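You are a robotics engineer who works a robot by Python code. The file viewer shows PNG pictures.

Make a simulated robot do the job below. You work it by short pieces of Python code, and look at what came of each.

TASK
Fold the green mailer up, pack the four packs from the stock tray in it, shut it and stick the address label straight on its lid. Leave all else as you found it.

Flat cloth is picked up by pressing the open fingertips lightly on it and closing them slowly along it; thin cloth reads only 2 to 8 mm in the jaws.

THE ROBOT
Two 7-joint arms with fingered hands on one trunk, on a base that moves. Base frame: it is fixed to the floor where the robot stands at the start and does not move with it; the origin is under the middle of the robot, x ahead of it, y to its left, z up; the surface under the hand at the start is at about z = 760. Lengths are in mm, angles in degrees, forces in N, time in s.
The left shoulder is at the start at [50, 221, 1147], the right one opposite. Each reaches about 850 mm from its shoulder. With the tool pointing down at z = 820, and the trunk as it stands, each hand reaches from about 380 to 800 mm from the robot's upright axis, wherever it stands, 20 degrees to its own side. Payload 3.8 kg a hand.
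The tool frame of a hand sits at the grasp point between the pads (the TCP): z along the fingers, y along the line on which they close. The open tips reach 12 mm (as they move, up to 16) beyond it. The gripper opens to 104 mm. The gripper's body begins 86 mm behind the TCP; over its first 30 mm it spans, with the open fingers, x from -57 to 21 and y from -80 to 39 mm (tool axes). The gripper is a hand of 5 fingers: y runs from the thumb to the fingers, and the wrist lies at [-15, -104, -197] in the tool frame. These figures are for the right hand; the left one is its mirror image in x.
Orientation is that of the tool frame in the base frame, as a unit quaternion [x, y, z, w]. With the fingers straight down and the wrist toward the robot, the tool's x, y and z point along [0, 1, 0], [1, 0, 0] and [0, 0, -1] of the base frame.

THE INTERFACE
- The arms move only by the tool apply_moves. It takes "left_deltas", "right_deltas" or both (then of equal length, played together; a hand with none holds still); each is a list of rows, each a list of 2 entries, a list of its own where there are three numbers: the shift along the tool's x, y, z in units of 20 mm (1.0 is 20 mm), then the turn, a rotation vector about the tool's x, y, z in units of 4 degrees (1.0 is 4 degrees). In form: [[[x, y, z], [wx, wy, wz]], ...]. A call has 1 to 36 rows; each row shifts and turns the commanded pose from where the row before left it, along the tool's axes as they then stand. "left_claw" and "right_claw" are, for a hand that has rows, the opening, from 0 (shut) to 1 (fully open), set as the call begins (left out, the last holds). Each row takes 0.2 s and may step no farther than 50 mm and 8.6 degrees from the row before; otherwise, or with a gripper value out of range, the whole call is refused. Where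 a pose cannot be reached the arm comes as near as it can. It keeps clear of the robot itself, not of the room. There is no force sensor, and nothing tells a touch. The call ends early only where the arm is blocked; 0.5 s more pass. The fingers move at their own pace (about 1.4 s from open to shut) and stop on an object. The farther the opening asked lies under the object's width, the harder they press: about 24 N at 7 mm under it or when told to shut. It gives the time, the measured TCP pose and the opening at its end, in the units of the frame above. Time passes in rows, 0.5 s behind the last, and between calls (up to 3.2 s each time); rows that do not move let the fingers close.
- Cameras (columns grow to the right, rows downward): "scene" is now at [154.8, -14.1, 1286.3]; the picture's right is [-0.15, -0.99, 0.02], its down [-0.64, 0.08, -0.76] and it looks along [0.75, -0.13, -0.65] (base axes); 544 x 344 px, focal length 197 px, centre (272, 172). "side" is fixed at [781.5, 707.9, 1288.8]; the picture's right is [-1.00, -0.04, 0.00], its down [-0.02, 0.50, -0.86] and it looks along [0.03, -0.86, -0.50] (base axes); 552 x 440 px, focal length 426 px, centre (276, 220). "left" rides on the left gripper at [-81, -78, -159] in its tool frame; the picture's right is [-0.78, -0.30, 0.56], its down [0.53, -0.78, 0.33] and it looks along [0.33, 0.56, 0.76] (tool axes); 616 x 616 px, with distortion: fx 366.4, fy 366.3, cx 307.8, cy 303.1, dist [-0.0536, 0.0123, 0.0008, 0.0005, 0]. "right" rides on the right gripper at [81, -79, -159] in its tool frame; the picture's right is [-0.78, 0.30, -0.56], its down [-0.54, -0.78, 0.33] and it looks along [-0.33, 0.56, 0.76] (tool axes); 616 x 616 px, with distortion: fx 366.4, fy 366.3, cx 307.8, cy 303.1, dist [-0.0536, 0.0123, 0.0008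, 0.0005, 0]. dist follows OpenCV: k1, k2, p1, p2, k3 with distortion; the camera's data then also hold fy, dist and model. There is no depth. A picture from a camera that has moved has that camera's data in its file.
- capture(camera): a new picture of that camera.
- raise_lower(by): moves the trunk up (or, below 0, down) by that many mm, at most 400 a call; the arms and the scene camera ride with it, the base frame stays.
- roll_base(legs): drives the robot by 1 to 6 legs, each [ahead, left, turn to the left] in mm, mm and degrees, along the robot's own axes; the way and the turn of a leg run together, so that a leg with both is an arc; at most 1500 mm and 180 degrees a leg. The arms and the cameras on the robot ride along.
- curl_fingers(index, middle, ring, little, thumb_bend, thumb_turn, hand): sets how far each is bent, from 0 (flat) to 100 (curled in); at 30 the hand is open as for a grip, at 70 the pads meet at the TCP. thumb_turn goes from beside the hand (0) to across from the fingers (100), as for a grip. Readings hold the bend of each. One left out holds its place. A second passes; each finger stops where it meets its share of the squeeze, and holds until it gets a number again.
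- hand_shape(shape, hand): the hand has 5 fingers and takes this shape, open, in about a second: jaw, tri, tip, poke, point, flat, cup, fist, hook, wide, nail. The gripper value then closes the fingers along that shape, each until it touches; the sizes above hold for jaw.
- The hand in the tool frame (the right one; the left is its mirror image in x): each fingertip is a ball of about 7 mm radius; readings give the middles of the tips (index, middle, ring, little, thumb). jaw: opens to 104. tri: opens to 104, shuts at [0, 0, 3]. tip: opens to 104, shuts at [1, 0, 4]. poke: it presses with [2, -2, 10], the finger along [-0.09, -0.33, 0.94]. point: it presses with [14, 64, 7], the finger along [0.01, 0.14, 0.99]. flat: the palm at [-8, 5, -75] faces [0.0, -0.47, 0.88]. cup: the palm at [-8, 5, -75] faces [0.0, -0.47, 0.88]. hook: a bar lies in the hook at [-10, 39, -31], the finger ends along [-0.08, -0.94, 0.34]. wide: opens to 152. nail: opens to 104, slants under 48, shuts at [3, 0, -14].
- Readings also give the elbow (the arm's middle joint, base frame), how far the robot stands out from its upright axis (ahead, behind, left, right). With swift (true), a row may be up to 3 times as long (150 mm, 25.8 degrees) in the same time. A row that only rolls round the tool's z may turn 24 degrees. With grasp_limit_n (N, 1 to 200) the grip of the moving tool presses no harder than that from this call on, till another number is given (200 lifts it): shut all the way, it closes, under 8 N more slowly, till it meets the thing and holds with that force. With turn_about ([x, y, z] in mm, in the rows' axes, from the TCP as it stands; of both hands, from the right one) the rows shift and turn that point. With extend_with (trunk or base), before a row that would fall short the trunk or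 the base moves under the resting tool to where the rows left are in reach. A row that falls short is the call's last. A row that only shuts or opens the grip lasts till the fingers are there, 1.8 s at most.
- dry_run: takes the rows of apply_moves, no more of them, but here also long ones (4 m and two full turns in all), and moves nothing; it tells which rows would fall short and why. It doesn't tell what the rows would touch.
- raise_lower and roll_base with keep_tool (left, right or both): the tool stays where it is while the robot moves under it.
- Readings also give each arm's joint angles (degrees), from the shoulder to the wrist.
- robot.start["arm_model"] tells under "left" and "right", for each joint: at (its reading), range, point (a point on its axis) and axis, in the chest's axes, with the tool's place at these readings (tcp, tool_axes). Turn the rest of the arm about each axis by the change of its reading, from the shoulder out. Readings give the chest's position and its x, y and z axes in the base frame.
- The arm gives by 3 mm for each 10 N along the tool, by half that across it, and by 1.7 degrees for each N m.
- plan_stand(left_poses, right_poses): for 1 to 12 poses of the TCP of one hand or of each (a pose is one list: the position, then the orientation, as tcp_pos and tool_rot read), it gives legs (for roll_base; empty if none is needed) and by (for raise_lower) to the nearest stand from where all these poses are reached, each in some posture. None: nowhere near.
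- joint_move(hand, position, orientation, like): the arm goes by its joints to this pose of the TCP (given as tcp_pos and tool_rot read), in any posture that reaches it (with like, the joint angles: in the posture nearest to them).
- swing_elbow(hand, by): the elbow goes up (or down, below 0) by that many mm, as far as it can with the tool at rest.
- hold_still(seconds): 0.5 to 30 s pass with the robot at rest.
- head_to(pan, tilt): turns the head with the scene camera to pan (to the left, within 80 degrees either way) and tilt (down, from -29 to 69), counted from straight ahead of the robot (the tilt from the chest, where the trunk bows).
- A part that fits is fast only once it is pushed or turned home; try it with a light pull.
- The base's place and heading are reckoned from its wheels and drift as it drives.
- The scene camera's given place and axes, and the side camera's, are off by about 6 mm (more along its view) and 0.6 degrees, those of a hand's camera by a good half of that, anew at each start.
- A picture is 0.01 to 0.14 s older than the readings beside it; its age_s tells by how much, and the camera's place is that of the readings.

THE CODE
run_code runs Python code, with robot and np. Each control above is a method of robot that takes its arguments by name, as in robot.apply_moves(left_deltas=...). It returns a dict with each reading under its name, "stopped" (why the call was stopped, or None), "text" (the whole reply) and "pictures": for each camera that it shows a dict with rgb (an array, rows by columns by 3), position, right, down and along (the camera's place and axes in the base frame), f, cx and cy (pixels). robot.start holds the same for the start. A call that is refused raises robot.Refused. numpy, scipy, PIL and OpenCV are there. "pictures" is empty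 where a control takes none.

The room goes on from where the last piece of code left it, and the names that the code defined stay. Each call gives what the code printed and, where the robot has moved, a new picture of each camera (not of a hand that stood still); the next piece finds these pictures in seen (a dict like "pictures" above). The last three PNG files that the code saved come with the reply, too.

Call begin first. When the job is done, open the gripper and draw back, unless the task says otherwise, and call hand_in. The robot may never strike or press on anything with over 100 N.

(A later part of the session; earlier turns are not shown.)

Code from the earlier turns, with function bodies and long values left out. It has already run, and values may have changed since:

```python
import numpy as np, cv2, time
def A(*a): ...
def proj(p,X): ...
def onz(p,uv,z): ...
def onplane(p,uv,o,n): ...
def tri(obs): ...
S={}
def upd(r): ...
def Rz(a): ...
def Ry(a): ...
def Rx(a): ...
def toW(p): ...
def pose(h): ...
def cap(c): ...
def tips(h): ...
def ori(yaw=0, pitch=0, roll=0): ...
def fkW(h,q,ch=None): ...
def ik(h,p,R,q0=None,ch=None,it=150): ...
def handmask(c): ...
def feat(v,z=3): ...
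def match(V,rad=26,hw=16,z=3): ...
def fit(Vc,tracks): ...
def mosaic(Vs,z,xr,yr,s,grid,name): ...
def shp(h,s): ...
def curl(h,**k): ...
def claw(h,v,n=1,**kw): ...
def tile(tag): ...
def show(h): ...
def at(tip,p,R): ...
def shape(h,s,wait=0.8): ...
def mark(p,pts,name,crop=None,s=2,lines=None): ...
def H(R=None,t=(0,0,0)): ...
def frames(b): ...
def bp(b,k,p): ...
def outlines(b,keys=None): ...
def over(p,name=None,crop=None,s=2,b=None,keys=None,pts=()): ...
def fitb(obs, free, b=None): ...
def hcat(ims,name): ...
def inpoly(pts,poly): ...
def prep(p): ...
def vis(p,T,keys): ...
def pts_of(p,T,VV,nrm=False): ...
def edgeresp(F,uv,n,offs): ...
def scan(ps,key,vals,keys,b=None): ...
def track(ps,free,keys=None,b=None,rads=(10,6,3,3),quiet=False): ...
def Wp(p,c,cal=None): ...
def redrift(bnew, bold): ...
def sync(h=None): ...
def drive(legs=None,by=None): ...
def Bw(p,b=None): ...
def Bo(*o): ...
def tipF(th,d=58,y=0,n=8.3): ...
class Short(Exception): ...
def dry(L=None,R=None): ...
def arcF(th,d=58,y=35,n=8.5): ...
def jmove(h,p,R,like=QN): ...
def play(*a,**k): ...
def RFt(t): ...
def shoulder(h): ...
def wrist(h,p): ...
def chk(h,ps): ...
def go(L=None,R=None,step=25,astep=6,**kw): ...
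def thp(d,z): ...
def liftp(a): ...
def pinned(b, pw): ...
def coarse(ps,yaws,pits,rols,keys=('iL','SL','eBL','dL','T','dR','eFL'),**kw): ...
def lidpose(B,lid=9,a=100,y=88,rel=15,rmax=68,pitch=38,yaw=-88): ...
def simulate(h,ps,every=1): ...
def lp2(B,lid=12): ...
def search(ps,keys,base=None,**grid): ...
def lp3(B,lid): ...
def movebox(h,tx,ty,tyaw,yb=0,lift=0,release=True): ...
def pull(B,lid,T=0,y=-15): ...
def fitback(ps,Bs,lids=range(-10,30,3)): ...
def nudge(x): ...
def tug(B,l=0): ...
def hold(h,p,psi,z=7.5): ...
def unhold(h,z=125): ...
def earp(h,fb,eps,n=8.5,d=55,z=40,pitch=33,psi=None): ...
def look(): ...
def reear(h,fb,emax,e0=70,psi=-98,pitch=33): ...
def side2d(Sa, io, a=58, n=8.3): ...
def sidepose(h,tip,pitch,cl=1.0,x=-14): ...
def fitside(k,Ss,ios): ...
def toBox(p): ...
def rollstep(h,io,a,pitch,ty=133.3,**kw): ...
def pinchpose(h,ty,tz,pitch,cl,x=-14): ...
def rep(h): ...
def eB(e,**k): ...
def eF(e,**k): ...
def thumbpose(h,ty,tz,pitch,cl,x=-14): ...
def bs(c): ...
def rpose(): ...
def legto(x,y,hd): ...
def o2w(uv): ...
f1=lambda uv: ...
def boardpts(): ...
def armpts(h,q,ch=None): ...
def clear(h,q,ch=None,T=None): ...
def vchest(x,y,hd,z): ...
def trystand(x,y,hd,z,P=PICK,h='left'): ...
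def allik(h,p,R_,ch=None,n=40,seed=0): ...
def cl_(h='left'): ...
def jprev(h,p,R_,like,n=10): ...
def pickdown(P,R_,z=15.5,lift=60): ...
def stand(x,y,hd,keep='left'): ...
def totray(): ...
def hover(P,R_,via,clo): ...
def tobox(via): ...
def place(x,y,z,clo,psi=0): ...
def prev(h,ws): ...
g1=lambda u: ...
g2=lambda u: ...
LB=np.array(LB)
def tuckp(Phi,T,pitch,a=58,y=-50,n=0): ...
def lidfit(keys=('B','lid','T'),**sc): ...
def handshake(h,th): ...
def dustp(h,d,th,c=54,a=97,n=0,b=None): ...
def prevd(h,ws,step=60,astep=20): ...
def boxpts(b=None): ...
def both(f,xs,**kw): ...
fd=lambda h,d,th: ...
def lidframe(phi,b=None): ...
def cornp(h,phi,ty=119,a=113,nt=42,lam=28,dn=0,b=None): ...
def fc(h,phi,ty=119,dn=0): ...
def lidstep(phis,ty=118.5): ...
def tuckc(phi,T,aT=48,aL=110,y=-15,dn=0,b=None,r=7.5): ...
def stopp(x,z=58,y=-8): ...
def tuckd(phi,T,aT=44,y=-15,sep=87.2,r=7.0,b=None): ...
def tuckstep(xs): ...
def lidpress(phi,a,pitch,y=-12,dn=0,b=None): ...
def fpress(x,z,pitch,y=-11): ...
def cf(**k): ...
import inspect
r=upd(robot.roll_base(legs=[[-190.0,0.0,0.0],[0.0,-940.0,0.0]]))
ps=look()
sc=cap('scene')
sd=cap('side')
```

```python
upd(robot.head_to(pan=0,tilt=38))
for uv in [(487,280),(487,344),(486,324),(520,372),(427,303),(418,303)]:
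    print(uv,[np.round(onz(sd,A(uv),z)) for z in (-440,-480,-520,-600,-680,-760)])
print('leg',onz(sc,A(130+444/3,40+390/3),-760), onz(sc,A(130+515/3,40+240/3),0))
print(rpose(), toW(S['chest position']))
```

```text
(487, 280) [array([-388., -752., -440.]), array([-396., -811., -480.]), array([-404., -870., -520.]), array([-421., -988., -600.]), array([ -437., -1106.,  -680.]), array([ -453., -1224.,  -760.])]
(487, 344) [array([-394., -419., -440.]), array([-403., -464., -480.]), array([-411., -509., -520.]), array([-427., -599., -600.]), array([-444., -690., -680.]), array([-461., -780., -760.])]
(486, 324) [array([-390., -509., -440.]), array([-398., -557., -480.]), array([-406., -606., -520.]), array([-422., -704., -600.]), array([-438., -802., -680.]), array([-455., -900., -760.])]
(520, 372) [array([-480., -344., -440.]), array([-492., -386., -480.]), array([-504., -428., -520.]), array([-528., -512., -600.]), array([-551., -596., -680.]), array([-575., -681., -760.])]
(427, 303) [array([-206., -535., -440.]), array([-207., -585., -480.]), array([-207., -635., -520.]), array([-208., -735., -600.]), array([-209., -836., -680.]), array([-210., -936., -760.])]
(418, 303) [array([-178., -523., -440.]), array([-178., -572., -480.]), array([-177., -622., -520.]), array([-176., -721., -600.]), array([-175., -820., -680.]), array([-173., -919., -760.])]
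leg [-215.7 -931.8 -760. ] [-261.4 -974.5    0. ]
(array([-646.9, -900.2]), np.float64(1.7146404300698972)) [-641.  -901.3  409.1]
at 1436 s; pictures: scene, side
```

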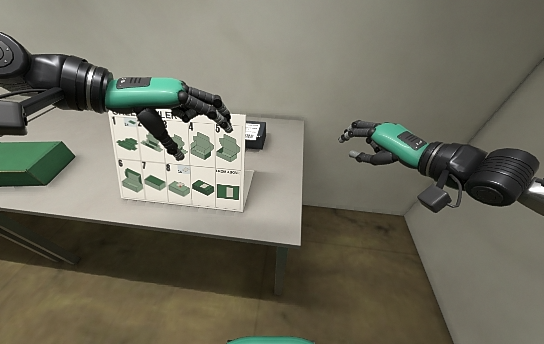

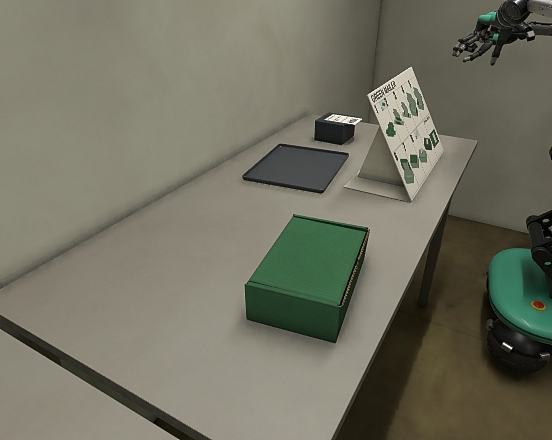

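```python
r=upd(robot.roll_base(legs=[[120.0,0.0,0.0]])); sync(); print(r['stopped'],rpose(),pose('left')[0],pose('right')[0])
cf(thumb_bend=45); cf(thumb_bend=45)
cf(index=76,middle=75); cf(index=76,middle=75)
im0=cap('right')
for tb in (58,64,68,72):
    f=cf(thumb_bend=tb); mid=(f[0]+f[1])/2; d=mid-f[4]; print('   line',np.round(d,1),'angle',np.degrees(np.arctan2(-d[2],d[1])).round(1))
im1=cap('right'); l1=cap('left')
mark(im1,[],'m1.png',crop=(230,220,450,440),s=4); mark(l1,[],'m2.png',crop=(280,110,420,250),s=6)
```

```text
None (array([-526.4, -895.4]), np.float64(1.7146404300698972)) [ -99.2 -760.5  333.8] [  -33.  -1069.5   249.8]
{'thumb_bend': 45} [40.0, 40.0, 100.0, 100.0, 47.0, 99.0] [ 5.7 46.   4.2] [-10.9  45.9   4.5] [  0.1 -40.5   2.8]
{'thumb_bend': 45} [40.0, 40.0, 100.0, 100.0, 47.0, 99.0] [ 5.7 46.   4.2] [-10.9  45.9   4.5] [  1.2 -40.8   2.5]
{'index': 76, 'middle': 75} [73.0, 71.0, 100.0, 100.0, 51.0, 99.0] [ 5.6  4.1 -2.6] [-10.9   9.5  -1.7] [  1.2 -40.8   2.5]
{'index': 76, 'middle': 75} [76.0, 75.0, 100.0, 100.0, 55.0, 100.0] [ 5.4 -6.  -5. ] [-11.4  -2.1  -5.2] [  1.2 -40.8   2.5]
{'thumb_bend': 58} [76.0, 75.0, 100.0, 100.0, 58.0, 100.0] [ 5.4 -6.  -5. ] [-11.4  -2.1  -5.2] [  0.5 -24.7   3.3]
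   line [-3.5 20.6 -8.4] angle 22.1
{'thumb_bend': 64} [76.0, 75.0, 100.0, 100.0, 63.0, 100.0] [ 5.4 -6.  -5. ] [-11.4  -2.1  -5.2] [ -0.2 -16.5   3. ]
   line [-2.8 12.4 -8.1] angle 33.0
{'thumb_bend': 68} [75.0, 75.0, 100.0, 100.0, 67.0, 100.0] [ 5.1 -3.9 -5.5] [-11.4  -2.1  -5.2] [  0.1 -14.5   2.9]
   line [-3.3 11.5 -8.2] angle 35.7
{'thumb_bend': 72} [75.0, 75.0, 100.0, 100.0, 69.0, 100.0] [ 5.3 -2.  -3.9] [-11.4  -2.1  -5.2] [ -0.5 -11.1   3.2]
   line [-2.6  9.  -7.8] angle 40.6
at 1446 s; pictures: scene, right, left, side, m1.png, m2.png
```

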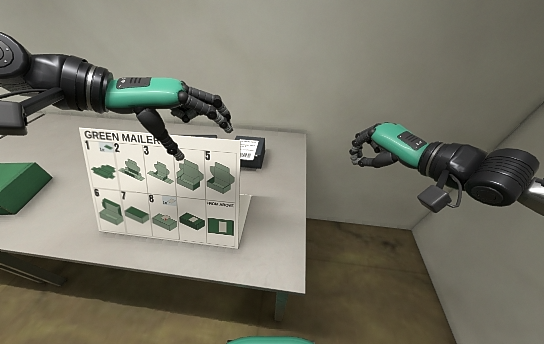

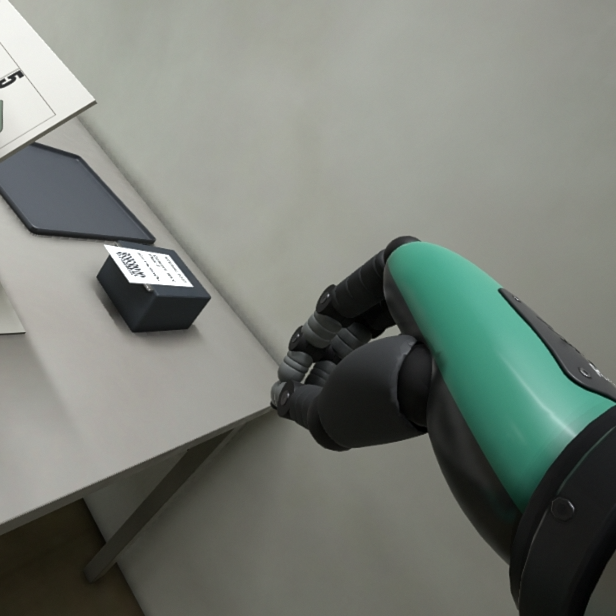

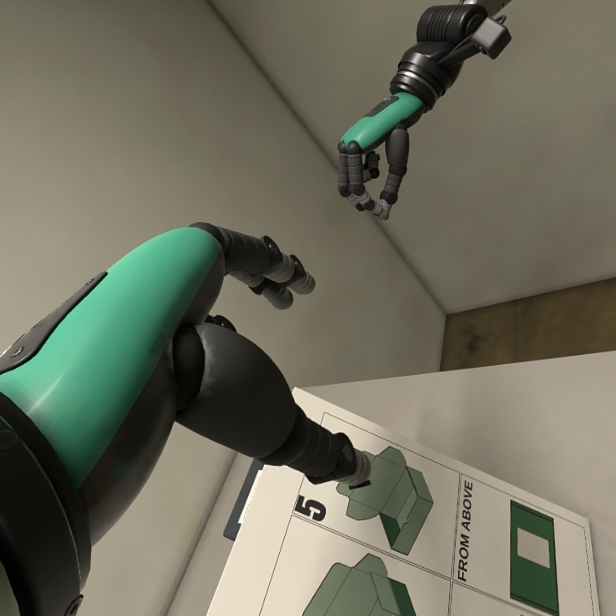

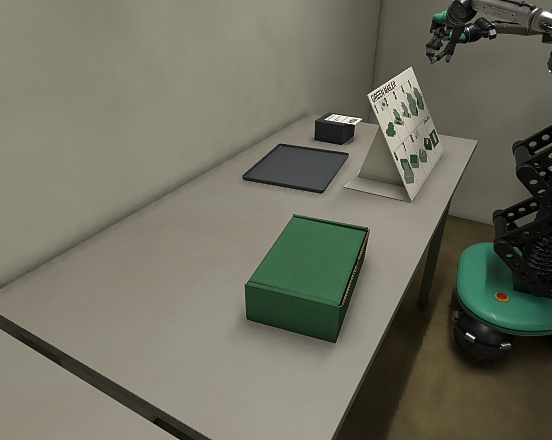

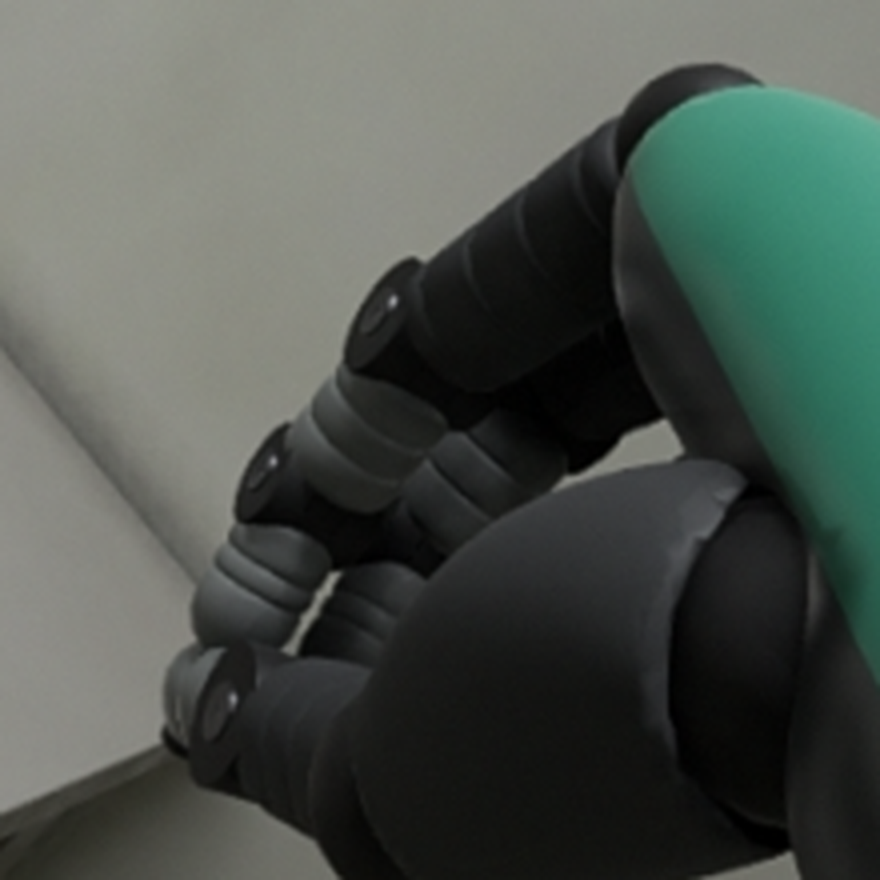

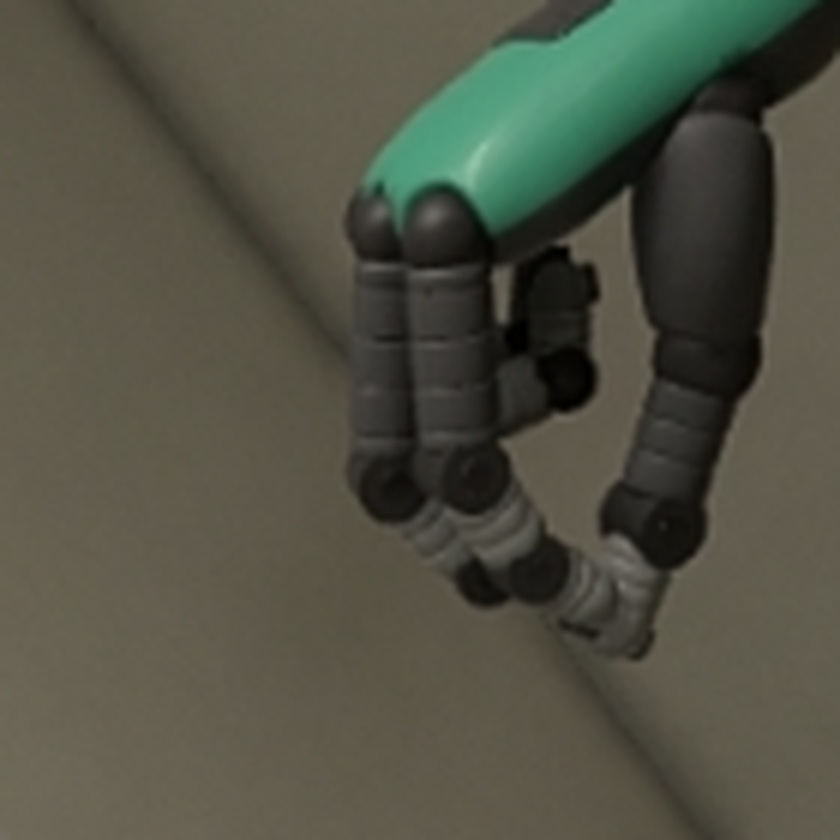

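```python
p,R_=pose('right')
def tool_on(V,uv,xt):
    P=onplane(V,A(uv),p+R_@A(xt,0,0),R_[:,0]); return R_.T@(P-p)
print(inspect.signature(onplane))
c2=lambda u,v:(A(280+u/6,110+v/6)-0.5)
print('cam in tool',R_.T@(toW(l1['position'])-p) if np.linalg.norm(l1['position'])>700 and False else '')
for n,uv,x in [('IP',(655,522),0),('IPcap',(672,525),8),('tip',(622,622),0),('MCP',(708,365),0),('base',(720,100),0),('idxDIP',(540,570),13),('idxPIP',(475,478),14),('idxMCP',(445,222),8)]:
    print(n,tool_on(l1,c2(*uv),x))
f=np.array(S['right_fingertips'])
mark(l1,[p+R_@t for t in f],'m2.png',crop=(310,160,410,240),s=9)
```

```text
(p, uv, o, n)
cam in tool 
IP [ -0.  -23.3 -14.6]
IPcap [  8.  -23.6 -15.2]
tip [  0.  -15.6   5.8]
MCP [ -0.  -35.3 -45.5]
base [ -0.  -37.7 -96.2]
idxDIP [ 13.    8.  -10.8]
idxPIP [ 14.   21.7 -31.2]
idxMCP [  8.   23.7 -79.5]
at 1446 s; pictures: m2.png
```

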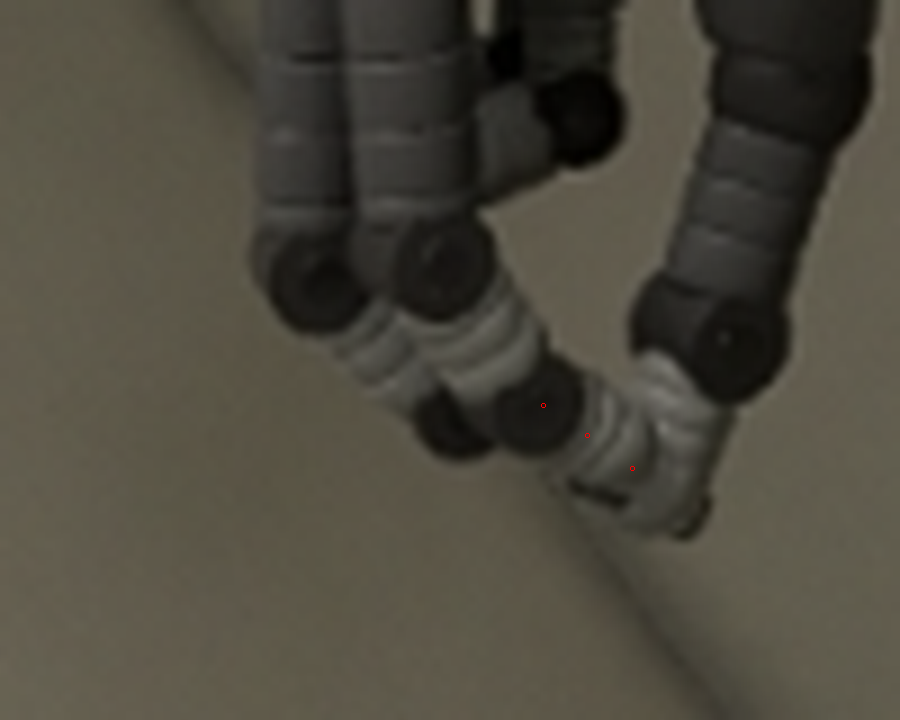

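```python
cf(thumb_bend=45,index=74,middle=75); cf(thumb_bend=45); 
V1=cap('right')
w1=(A(60,-930,230),ori(50,35)); w2=(A(130,-830,175),ori(52,35))
prev('right',[w1,w2])
go(R=[w1,w2]); V2=cap('right')
mark(V2,LB,'m1.png',crop=(0,150,420,570),s=2.4,lines=[[LB[0],LB[1],LB[2],LB[3],LB[0]]])
```

```text
{'thumb_bend': 45, 'index': 74, 'middle': 75} [74.0, 75.0, 100.0, 100.0, 53.0, 100.0] [ 6.2 -1.9 -1.9] [-11.4  -2.1  -5.2] [  0.3 -41.2   2.8]
{'thumb_bend': 45} [74.0, 75.0, 100.0, 100.0, 52.0, 100.0] [ 6.2 -1.9 -1.9] [-11.4  -2.1  -5.2] [  0.3 -41.2   2.8]
[  60. -930.  230.] e 0 [ 48  42 -41 105  68 -36 -10] el [ -303. -1293.   246.] (123, 'knuckle') (872, 'knuckle')
[ 130. -830.  175.] e 0 [ 57  20 -49  76  70 -31 -24] el [ -245. -1188.   238.] (71, 'cam') (774, 'knuckle')
right at [ 126.9 -831.7  177.3] err [-3.1 -1.7  2.3] ang 0.5 w 24.4 q [ 56  20 -47  77  70 -32 -24]
at 1451 s; pictures: scene, right, side, m1.png
```

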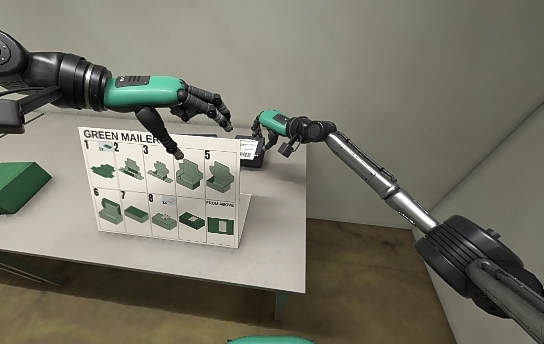

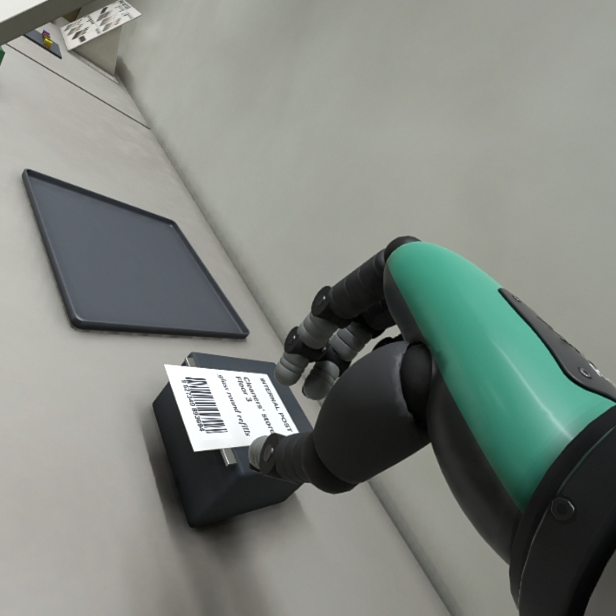

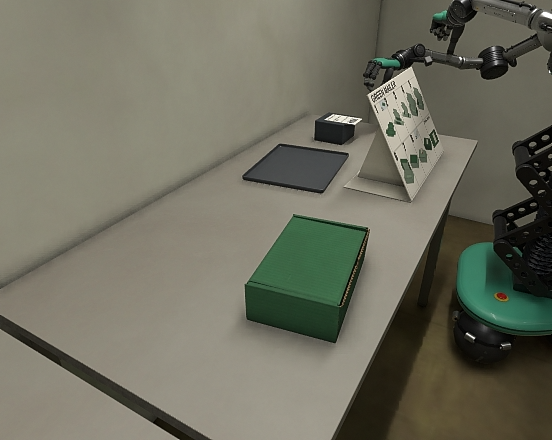

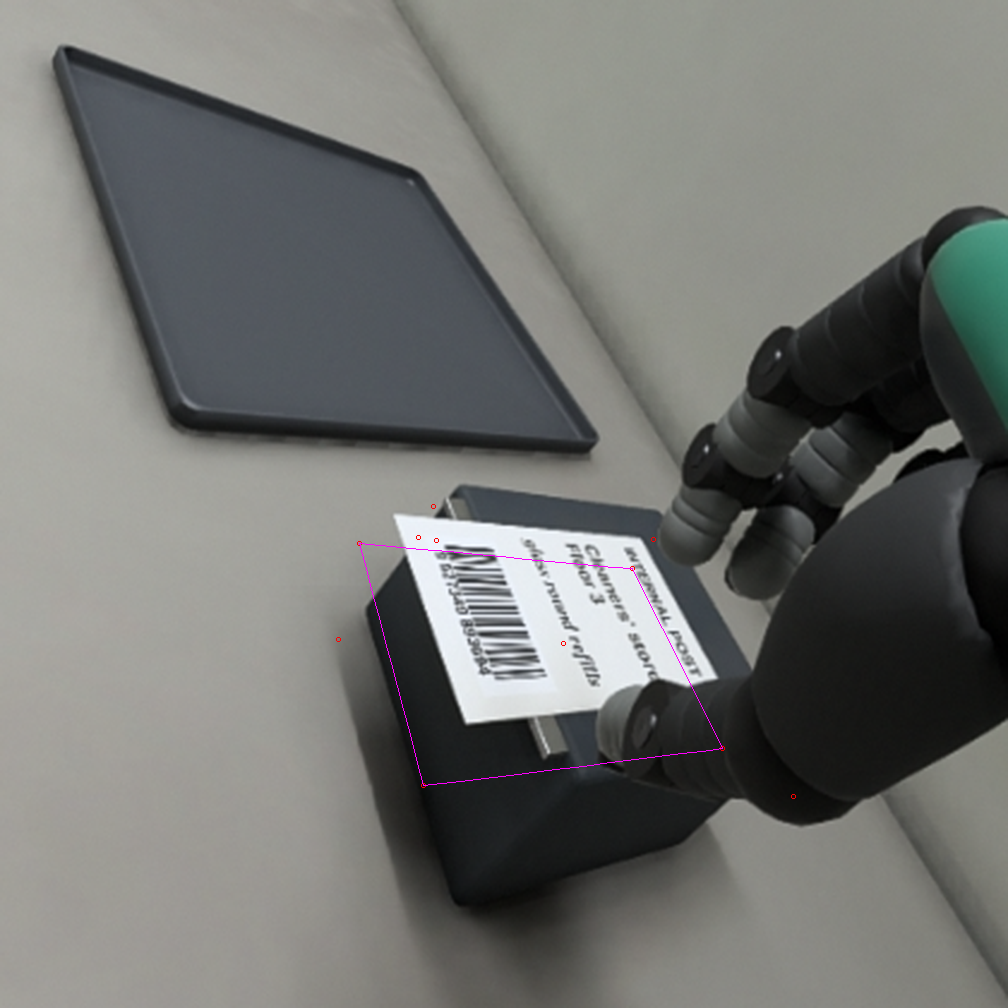

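```python
w3=(A(105,-850,125),ori(52,55))
prev('right',[w3]); go(R=[w3]); V3=cap('right')
from scipy.optimize import least_squares
from scipy.ndimage import map_coordinates, gaussian_filter
def labc(x):
    # x: cx,cy,cz,yaw,pitch,roll,L,Wd -> corners FL,FR,NR,NL
    Rl=Rz(x[3])@Ry(x[4])@Rx(x[5]); L,Wd=x[6]/2,x[7]/2
    return A(x[:3])+A([[L,Wd,0],[L,-Wd,0],[-L,-Wd,0],[-L,Wd,0]])@Rl.T
def labedges(V,x,rad,thr=25,n=24,bright=170):
    g=gaussian_filter(V['rgb'].astype(float).min(2),0.6); C=labc(x); cen=proj(V,A(x[:3])); out=[]
    for k in range(4):
        a,b=C[k],C[(k+1)%4]
        for t in np.linspace(0.05,0.95,n):
            u=proj(V,a+(b-a)*t); d=proj(V,a+(b-a)*(t+0.01))-u; nn=A(-d[1],d[0]); nn/=np.linalg.norm(nn)
            if nn@(u-cen)<0: nn=-nn
            s=np.arange(-rad-2,rad+2.01,0.25); P=u+s[:,None]*nn
            if P.min()<1 or P[:,0].max()>g.shape[1]-2 or P[:,1].max()>g.shape[0]-2: continue
            v=map_coordinates(g,[P[:,1],P[:,0]],order=1); gr=v[:-8]-v[8:]
            ok=(v[:-8]>bright); gr=gr*ok
            if gr.max()<thr: continue
            idx=[i for i in range(1,len(gr)-1) if gr[i]>=gr[i-1] and gr[i]>=gr[i+1] and gr[i]>thr]
            if not idx: continue
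            i=idx[-1]; out.append((k,t,P[i+4],nn))
    return out
def labfit(Vs,x,free=(0,1,2,3),rads=(8,4,2),**kw):
    x=A(x).astype(float).copy(); free=list(free)
    for rad in rads:
        E=[labedges(V,x,rad,**kw) for V in Vs]
        def res(z):
            y=x.copy(); y[free]=z; C=labc(y); r=[]
            for V,e in zip(Vs,E):
                if not e: continue
                P=A([C[k]+(C[(k+1)%4]-C[k])*t for k,t,_,_ in e]); U=proj(V,P)
                r+=list(((U-A([q[2] for q in e]))*A([q[3] for q in e])).sum(1))
            return A(r)
        s=least_squares(res,x[free],loss='soft_l1',f_scale=0.4); x[free]=s.x
    print('lab',np.round(x,2),'n',[len(e) for e in E],'med',np.median(np.abs(s.fun)).round(2)); return x
def labshow(V,x,name,pad=40,s=3,extra=[]):
    C=labc(x); U=proj(V,C); c=(int(max(0,U[:,0].min()-pad)),int(max(0,U[:,1].min()-pad)),int(min(V['rgb'].shape[1],U[:,0].max()+pad)),int(min(V['rgb'].shape[0],U[:,1].max()+pad)))
    mark(V,list(C)+list(extra),name,crop=c,s=s)
NL=tri([(V1,A(104,244.5)),(V2,A(394/2.4,150+514/2.4))]); NR=tri([(V1,A(129,281)),(V2,A(467/2.4,150+724/2.4))]); print(NL,NR)
mark(V3,[],'m1.png',crop=(100,250,400,550),s=3)
```

```text
[ 105. -850.  125.] e 0 [ 33  13 -29  76 109 -27 -85] el [ -322. -1163.   157.] (100, 'thumb') (800, 'knuckle')
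right at [ 102.7 -850.1  126.9] err [-2.3 -0.1  1.9] ang 0.4 w 24.4 q [ 33  13 -28  76 108 -27 -84]
(array([ 139. , -739.8,   80.8]), [1.0, 1.0]) (array([ 130.6, -812.9,   81.3]), [0.4, 0.4])
at 1452 s; pictures: scene, right, side, m1.png
```

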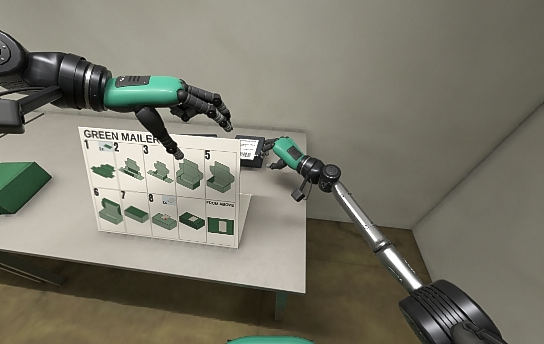

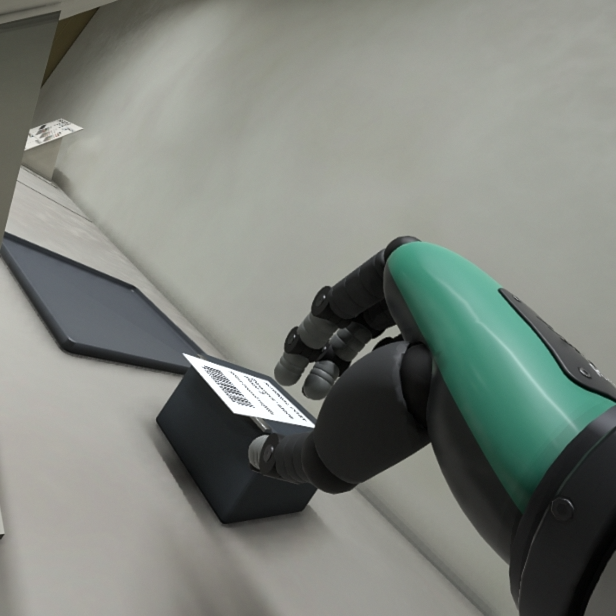

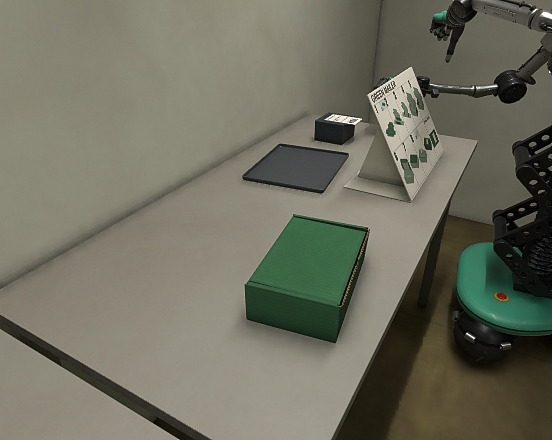

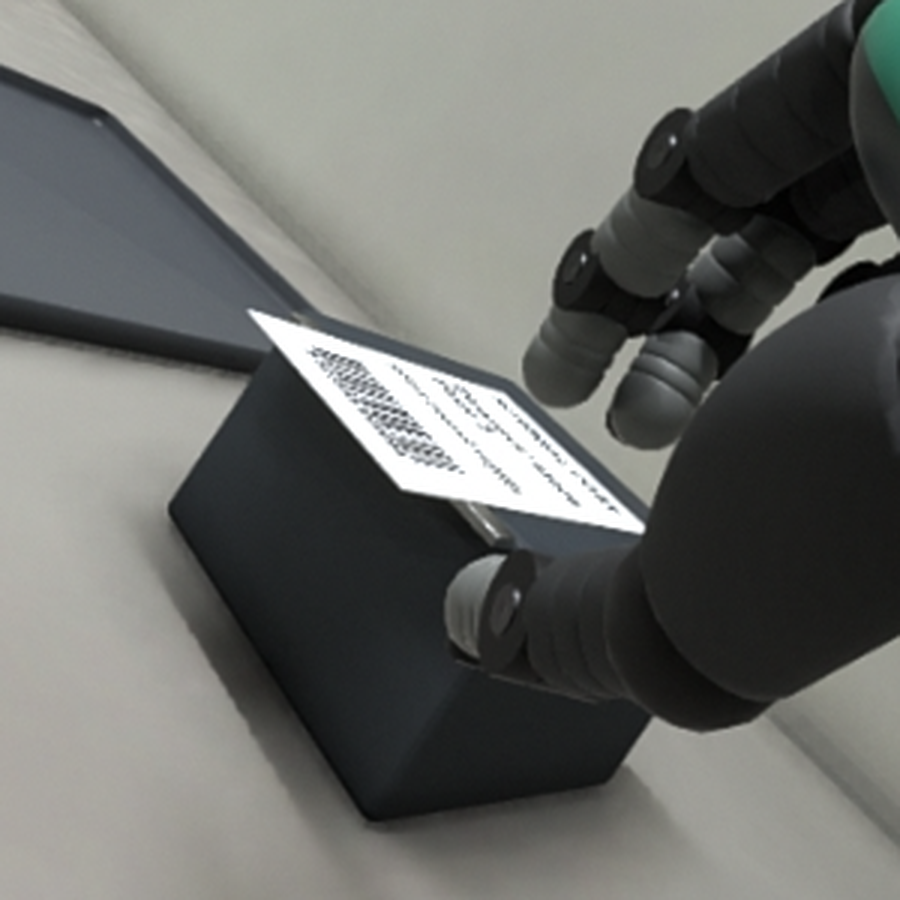

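```python
c3=lambda u,v:A(100+u/3,250+v/3)-0.5
c2_=lambda u,v:A(u/2.4,150+v/2.4)-0.5
NL=tri([(V1,A(104,244.5)),(V2,c2_(394,514)),(V3,c3(247,309))]); NR=tri([(V1,A(129,281)),(V2,c2_(467,724)),(V3,c3(400,490))]); print(NL,NR)
print('base L',tri([(V2,c2_(365,608)),(V3,c3(169,511))]),'base R',tri([(V2,c2_(458,906)),(V3,c3(369,821))]))
m=(NL[0]+NR[0])/2; x0=[m[0]+55,m[1]-7,m[2],-7,0,0,110,75]
xl=labfit([V1,V2,V3],x0,free=(0,1,2,3,6,7),rads=(6,4,2))
xl2=labfit([V1,V2,V3],xl,free=range(8),rads=(3,2))
print(labc(xl)); labshow(V2,xl,'m1.png',s=4); labshow(V3,xl,'m2.png',s=4); labshow(V1,xl,'m3.png',s=5)
```

```text
(array([ 144.9, -733.1,   74.8]), [1.9, 1.1, 0.8]) (array([ 136.6, -808.4,   74.9]), [2.0, 0.9, 1.2])
base L (array([ 179.8, -715.9,    0.3]), [0.9, 0.9]) base R (array([ 167.5, -832.1,    0.9]), [0.0, 0.0])
lab [ 196.5 -776.3   74.5   -5.7    0.     0.   114.5   76.4] n [96, 81, 94] med 0.28
lab [ 196.5 -776.4   74.5   -5.7   -0.2    0.4  113.9   75.8] n [96, 81, 95] med 0.29
[[ 257.3 -744.    74.5]
 [ 249.7 -820.    74.5]
 [ 135.7 -808.6   74.5]
 [ 143.3 -732.6   74.5]]
at 1452 s; pictures: m1.png, m2.png, m3.png
```

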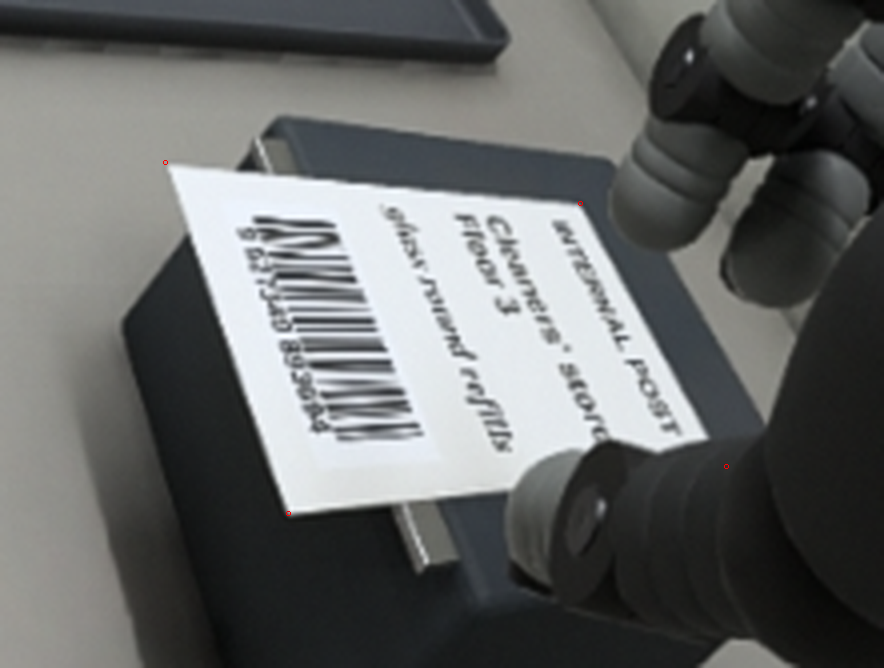

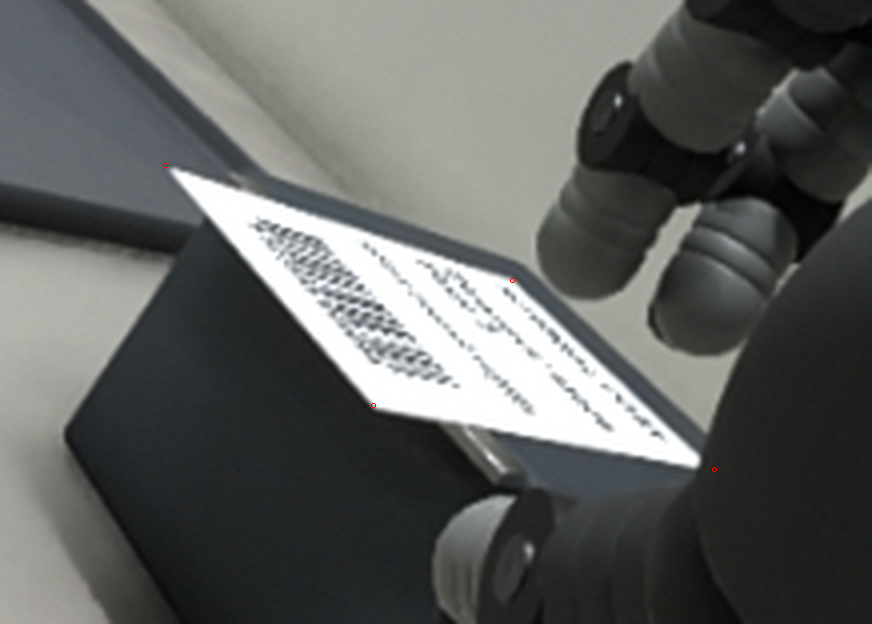

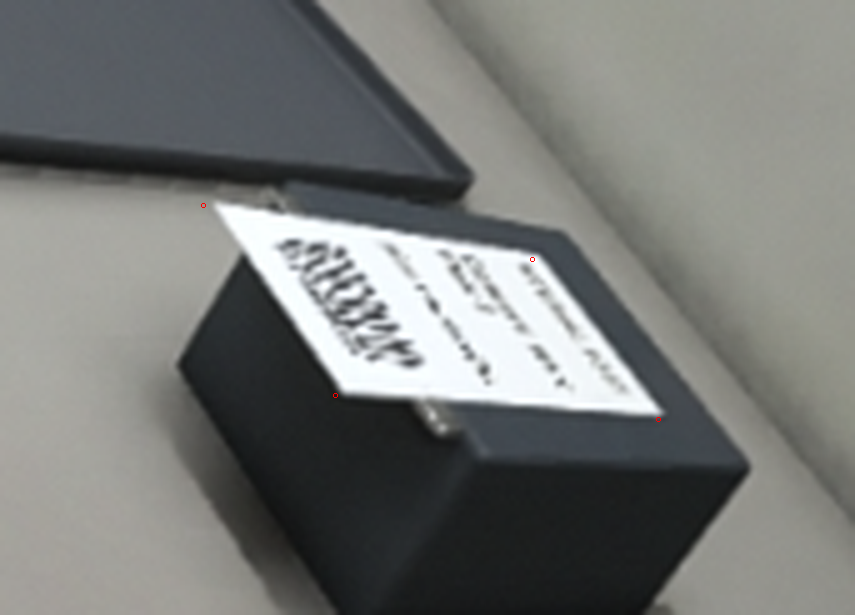

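```python
for n,uv,x in [('ringDIP',(565,378),-18),('ringPIP',(490,410),-20),('ringtip',(545,270),-23)]:
    t=tool_on(l1,c2(*uv),x); print(n,t,'height over label',(t[1]+2)*np.sin(np.radians(65))-(t[2]+3.5)*np.cos(np.radians(65))+7)
RL=Rz(xl[3]); Lw=lambda a,b,c: A(xl[:3])+RL@A(a-57,b,c)     # a from near edge
Rg=ori(xl[3]+58,65); FP=A(0,-2,-3.5)   # point between the finger tips over the thumb
wa=at(FP,Lw(-40,-25,45),Rg); wb=at(FP,Lw(-35,-10,17),Rg)
prev('right',[wa,wb,at(FP,Lw(12.5,-8,8),Rg)])
q=A(S['right_joint angles'])
for w in [wa,wb,at(FP,Lw(12.5,-8,8),Rg)]:
    q,e=ik('right',w[0],w[1],q); print(np.round(fkW('right',q)[2]))
```

```text
ringDIP [-18.  -10.8 -43.9] height over label 16.068407778072874
ringPIP [-20.    5.6 -39. ] height over label 28.857771653345374
ringtip [-23.   -8.9 -65.8] height over label 27.088690177401688
[ 100. -788.  120.] e 0 [  31   -4  -18   64  118  -35 -111] el [ -333. -1083.   149.] (44, 'cam') (745, 'knuckle')
[ 106. -774.   92.] e 0 [  34   -9  -14   53  120  -39 -120] el [ -321. -1062.   160.] (35, 'cam') (728, 'knuckle')
[ 154. -777.   83.] e 0 [  58  -13   -4   11  128  -52 -139] el [ -237. -1044.   248.] (37, 'cam') (732, 'knuckle')
[[ -477. -1048.   404.]
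 [ -475. -1117.   404.]
 [ -440. -1110.   324.]
 [ -333. -1083.   149.]
 [ -234. -1049.   116.]
 [  -25.  -974.   109.]
 [    8.  -931.   120.]]
[[ -477. -1048.   404.]
 [ -475. -1117.   404.]
 [ -436. -1103.   327.]
 [ -321. -1062.   160.]
 [ -227. -1030.   115.]
 [  -18.  -959.    81.]
 [   15.  -917.    92.]]
[[ -477. -1048.   404.]
 [ -475. -1117.   404.]
 [ -409. -1096.   350.]
 [ -237. -1044.   248.]
 [ -161. -1019.   173.]
 [   29.  -962.    72.]
 [   62.  -920.    83.]]
at 1452 s; pictures: none, as the robot has not moved
```

```python
r=upd(robot.raise_lower(by=-130,keep_tool='both')); sync(); print(r['stopped'],toW(S['chest position']),pose('left')[0],pose('right')[0],S['left_joint angles'],S['right_joint angles'])
prev('right',[wa,wb,at(FP,Lw(12.5,-8,8),Rg)])
q=A(S['right_joint angles'])
for w in [wa,wb,at(FP,Lw(12.5,-8,8),Rg)]:
    q,e=ik('right',w[0],w[1],q); print(np.round(fkW('right',q)[2][3:]))
V4=cap('right'); xl4=labfit([V4],xl,free=(0,1,2,3),rads=(6,3,2))
```

```text
None [-468.  -896.5  269. ] [-100.6 -760.1  336.1] [ 103.4 -851.   129.2] [130.0, 75.9, -74.8, 118.7, 136.5, -59.8, -21.6] [51.1, 29.4, -36.5, 105.4, 66.1, -21.7, -19.2]
[ 100. -788.  120.] e 0 [ 53  24 -47  99  71  -4 -29] el [ -245. -1210.    43.] (44, 'cam') (745, 'knuckle')
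[ 106. -774.   92.] e 0 [ 61  26 -60  93  74   7 -26] el [ -224. -1216.    67.] (35, 'cam') (728, 'knuckle')
[ 154. -777.   83.] e 0 [ 76  26 -76  80  68  18  -6] el [ -182. -1210.   119.] (37, 'cam') (732, 'knuckle')
[[ -245. -1210.    44.]
 [ -161. -1140.    50.]
 [  -25.  -974.   109.]
 [    8.  -931.   120.]]
[[ -223. -1217.    67.]
 [ -144. -1142.    58.]
 [  -18.  -959.    81.]
 [   15.  -917.    92.]]
[[ -182. -1210.   119.]
 [ -101. -1142.    94.]
 [   29.  -962.    72.]
 [   62.  -920.    83.]]
lab [ 193.6 -777.7   74.8   -5.6    0.     0.   114.5   76.4] n [95] med 0.2
at 1454 s; pictures: scene, side
```

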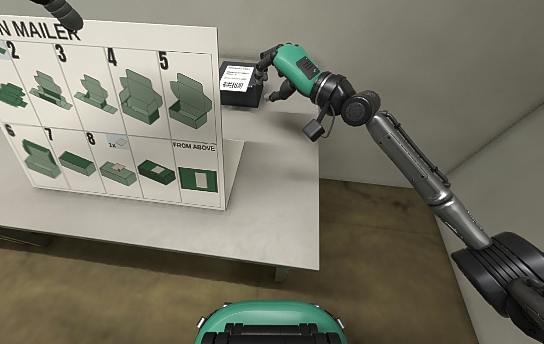

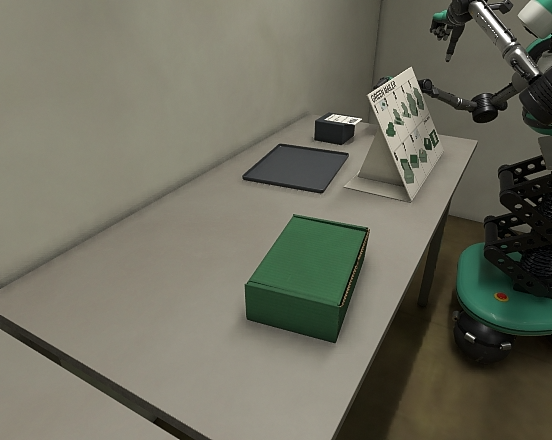

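```python
xl=xl4; RL=Rz(xl[3])
wa=at(FP,Lw(-40,-25,45),Rg)
go(R=[wa],step=12,astep=3); upd(robot.hold_still(seconds=0.5))
V5=cap('right'); sc=cap('scene')
xl5=labfit([V5],xl,free=(0,1,2,3),rads=(6,3,2)); labshow(V5,xl5,'m1.png',s=4,pad=70,extra=list(tips('right')[[0,1,4]]))
mark(sc,list(labc(xl)),'m2.png',crop=(170,20,400,200),s=4)
print(np.round((tips('right')-Lw(0,0,0))@RL,1))
```

```text
right at [  97.7 -789.4  120.2] err [0.6 0.7 0.1] ang 0.2 w 24.4 q [ 52  24 -46 100  71  -4 -28]
lab [ 193.8 -775.4   73.3   -6.1    0.     0.   114.5   76.4] n [40] med 0.2
[[-43.7 -19.8  44.3]
 [-30.5 -31.8  45.5]
 [-49.7 -84.8  63.5]
 [-41.1 -94.4  65.4]
 [-45.4 -33.3   6.7]]
at 1456 s; pictures: scene, right, side, m1.png, m2.png
```

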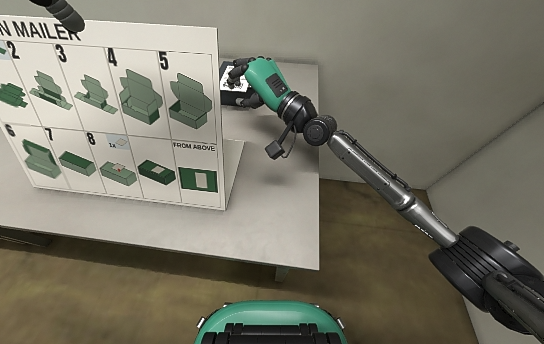

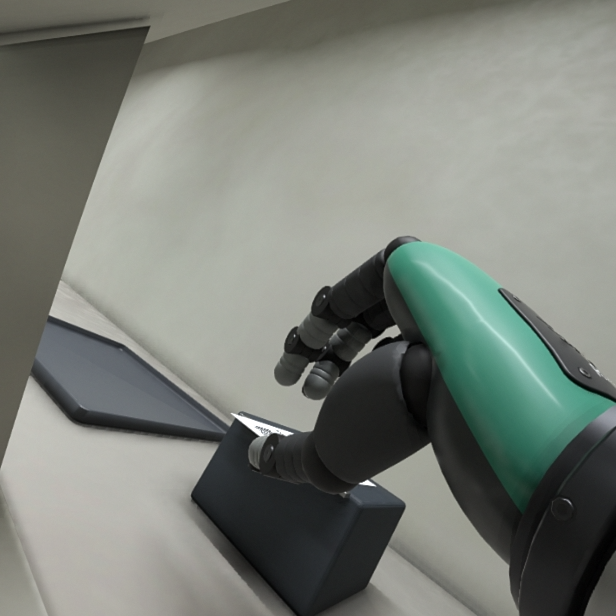

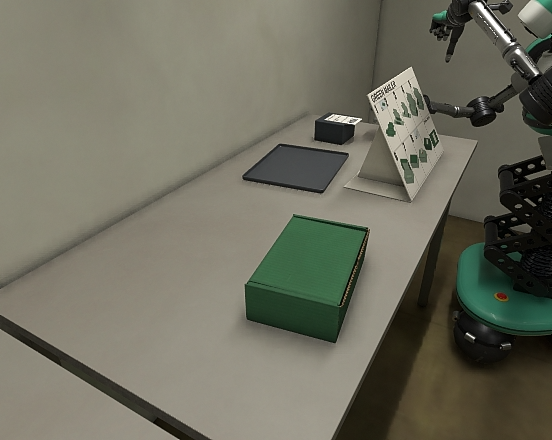

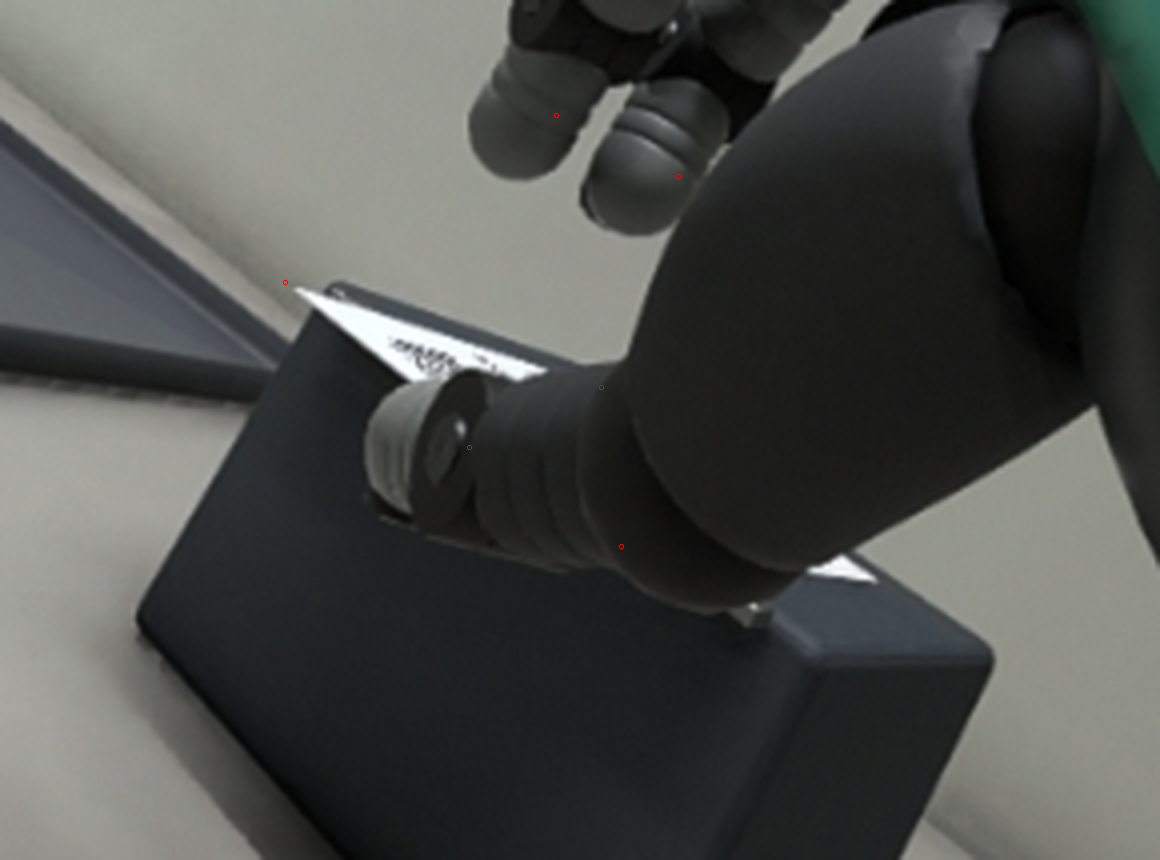

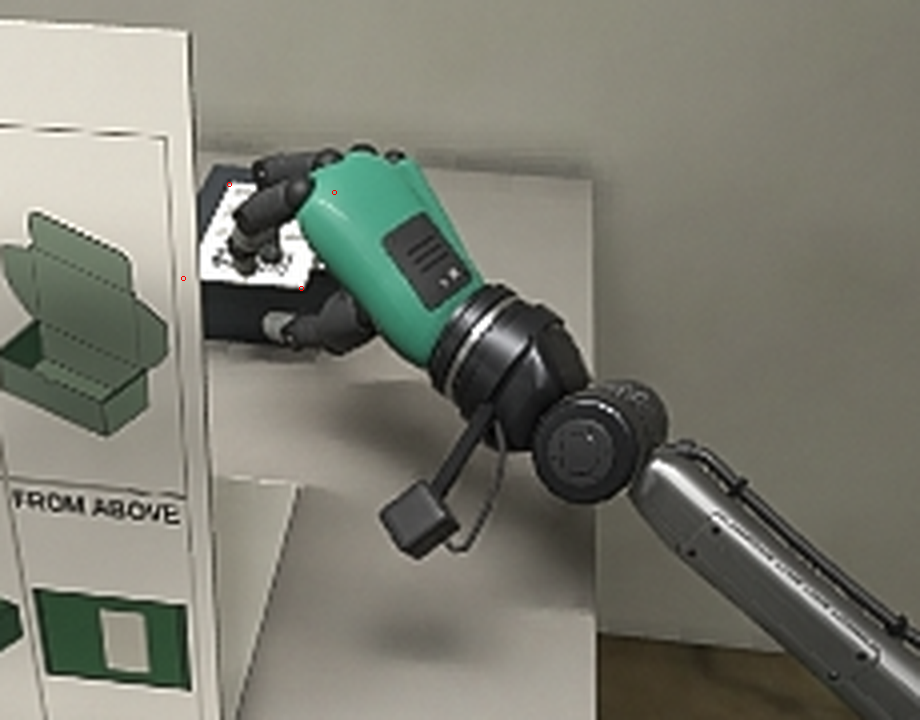

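```python
xl=(xl+xl5)/2; RL=Rz(xl[3]); Rg=ori(xl[3]+58,65)
DV=A(4,-3.5,2.5); FPv=FP+DV
wb=at(FPv,Lw(-30,-8,18),Rg)
go(R=[wb],step=8,astep=3); upd(robot.hold_still(seconds=0.5))
V6=cap('right'); sc=cap('scene')
tv=lambda: tips('right')[[0,1,4]]+pose('right')[1]@DV
labshow(V6,xl,'m1.png',s=4,pad=70,extra=list(tv()))
mark(sc,list(labc(xl))+list(tv()),'m2.png',crop=(190,40,380,190),s=5)
print(np.round((tv()-Lw(0,0,0))@RL,1)); print(cl_('right'))
```

```text
right at [ 113.6 -774.    94. ] err [ 2.1  1.6 -2.6] ang 0.3 w 24.4 q [ 63  27 -62  92  73   8 -22]
[[-33.   -1.6  14.7]
 [-19.6 -13.6  15.9]
 [-34.6 -15.2 -22.9]]
 q [ 63  27 -62  92  73   8 -22] el [ -219. -1218.    74.] clear (38, 'cam') err [ 1.7  1.6 -2.7]
None
at 1458 s; pictures: scene, right, side, m1.png, m2.png
```

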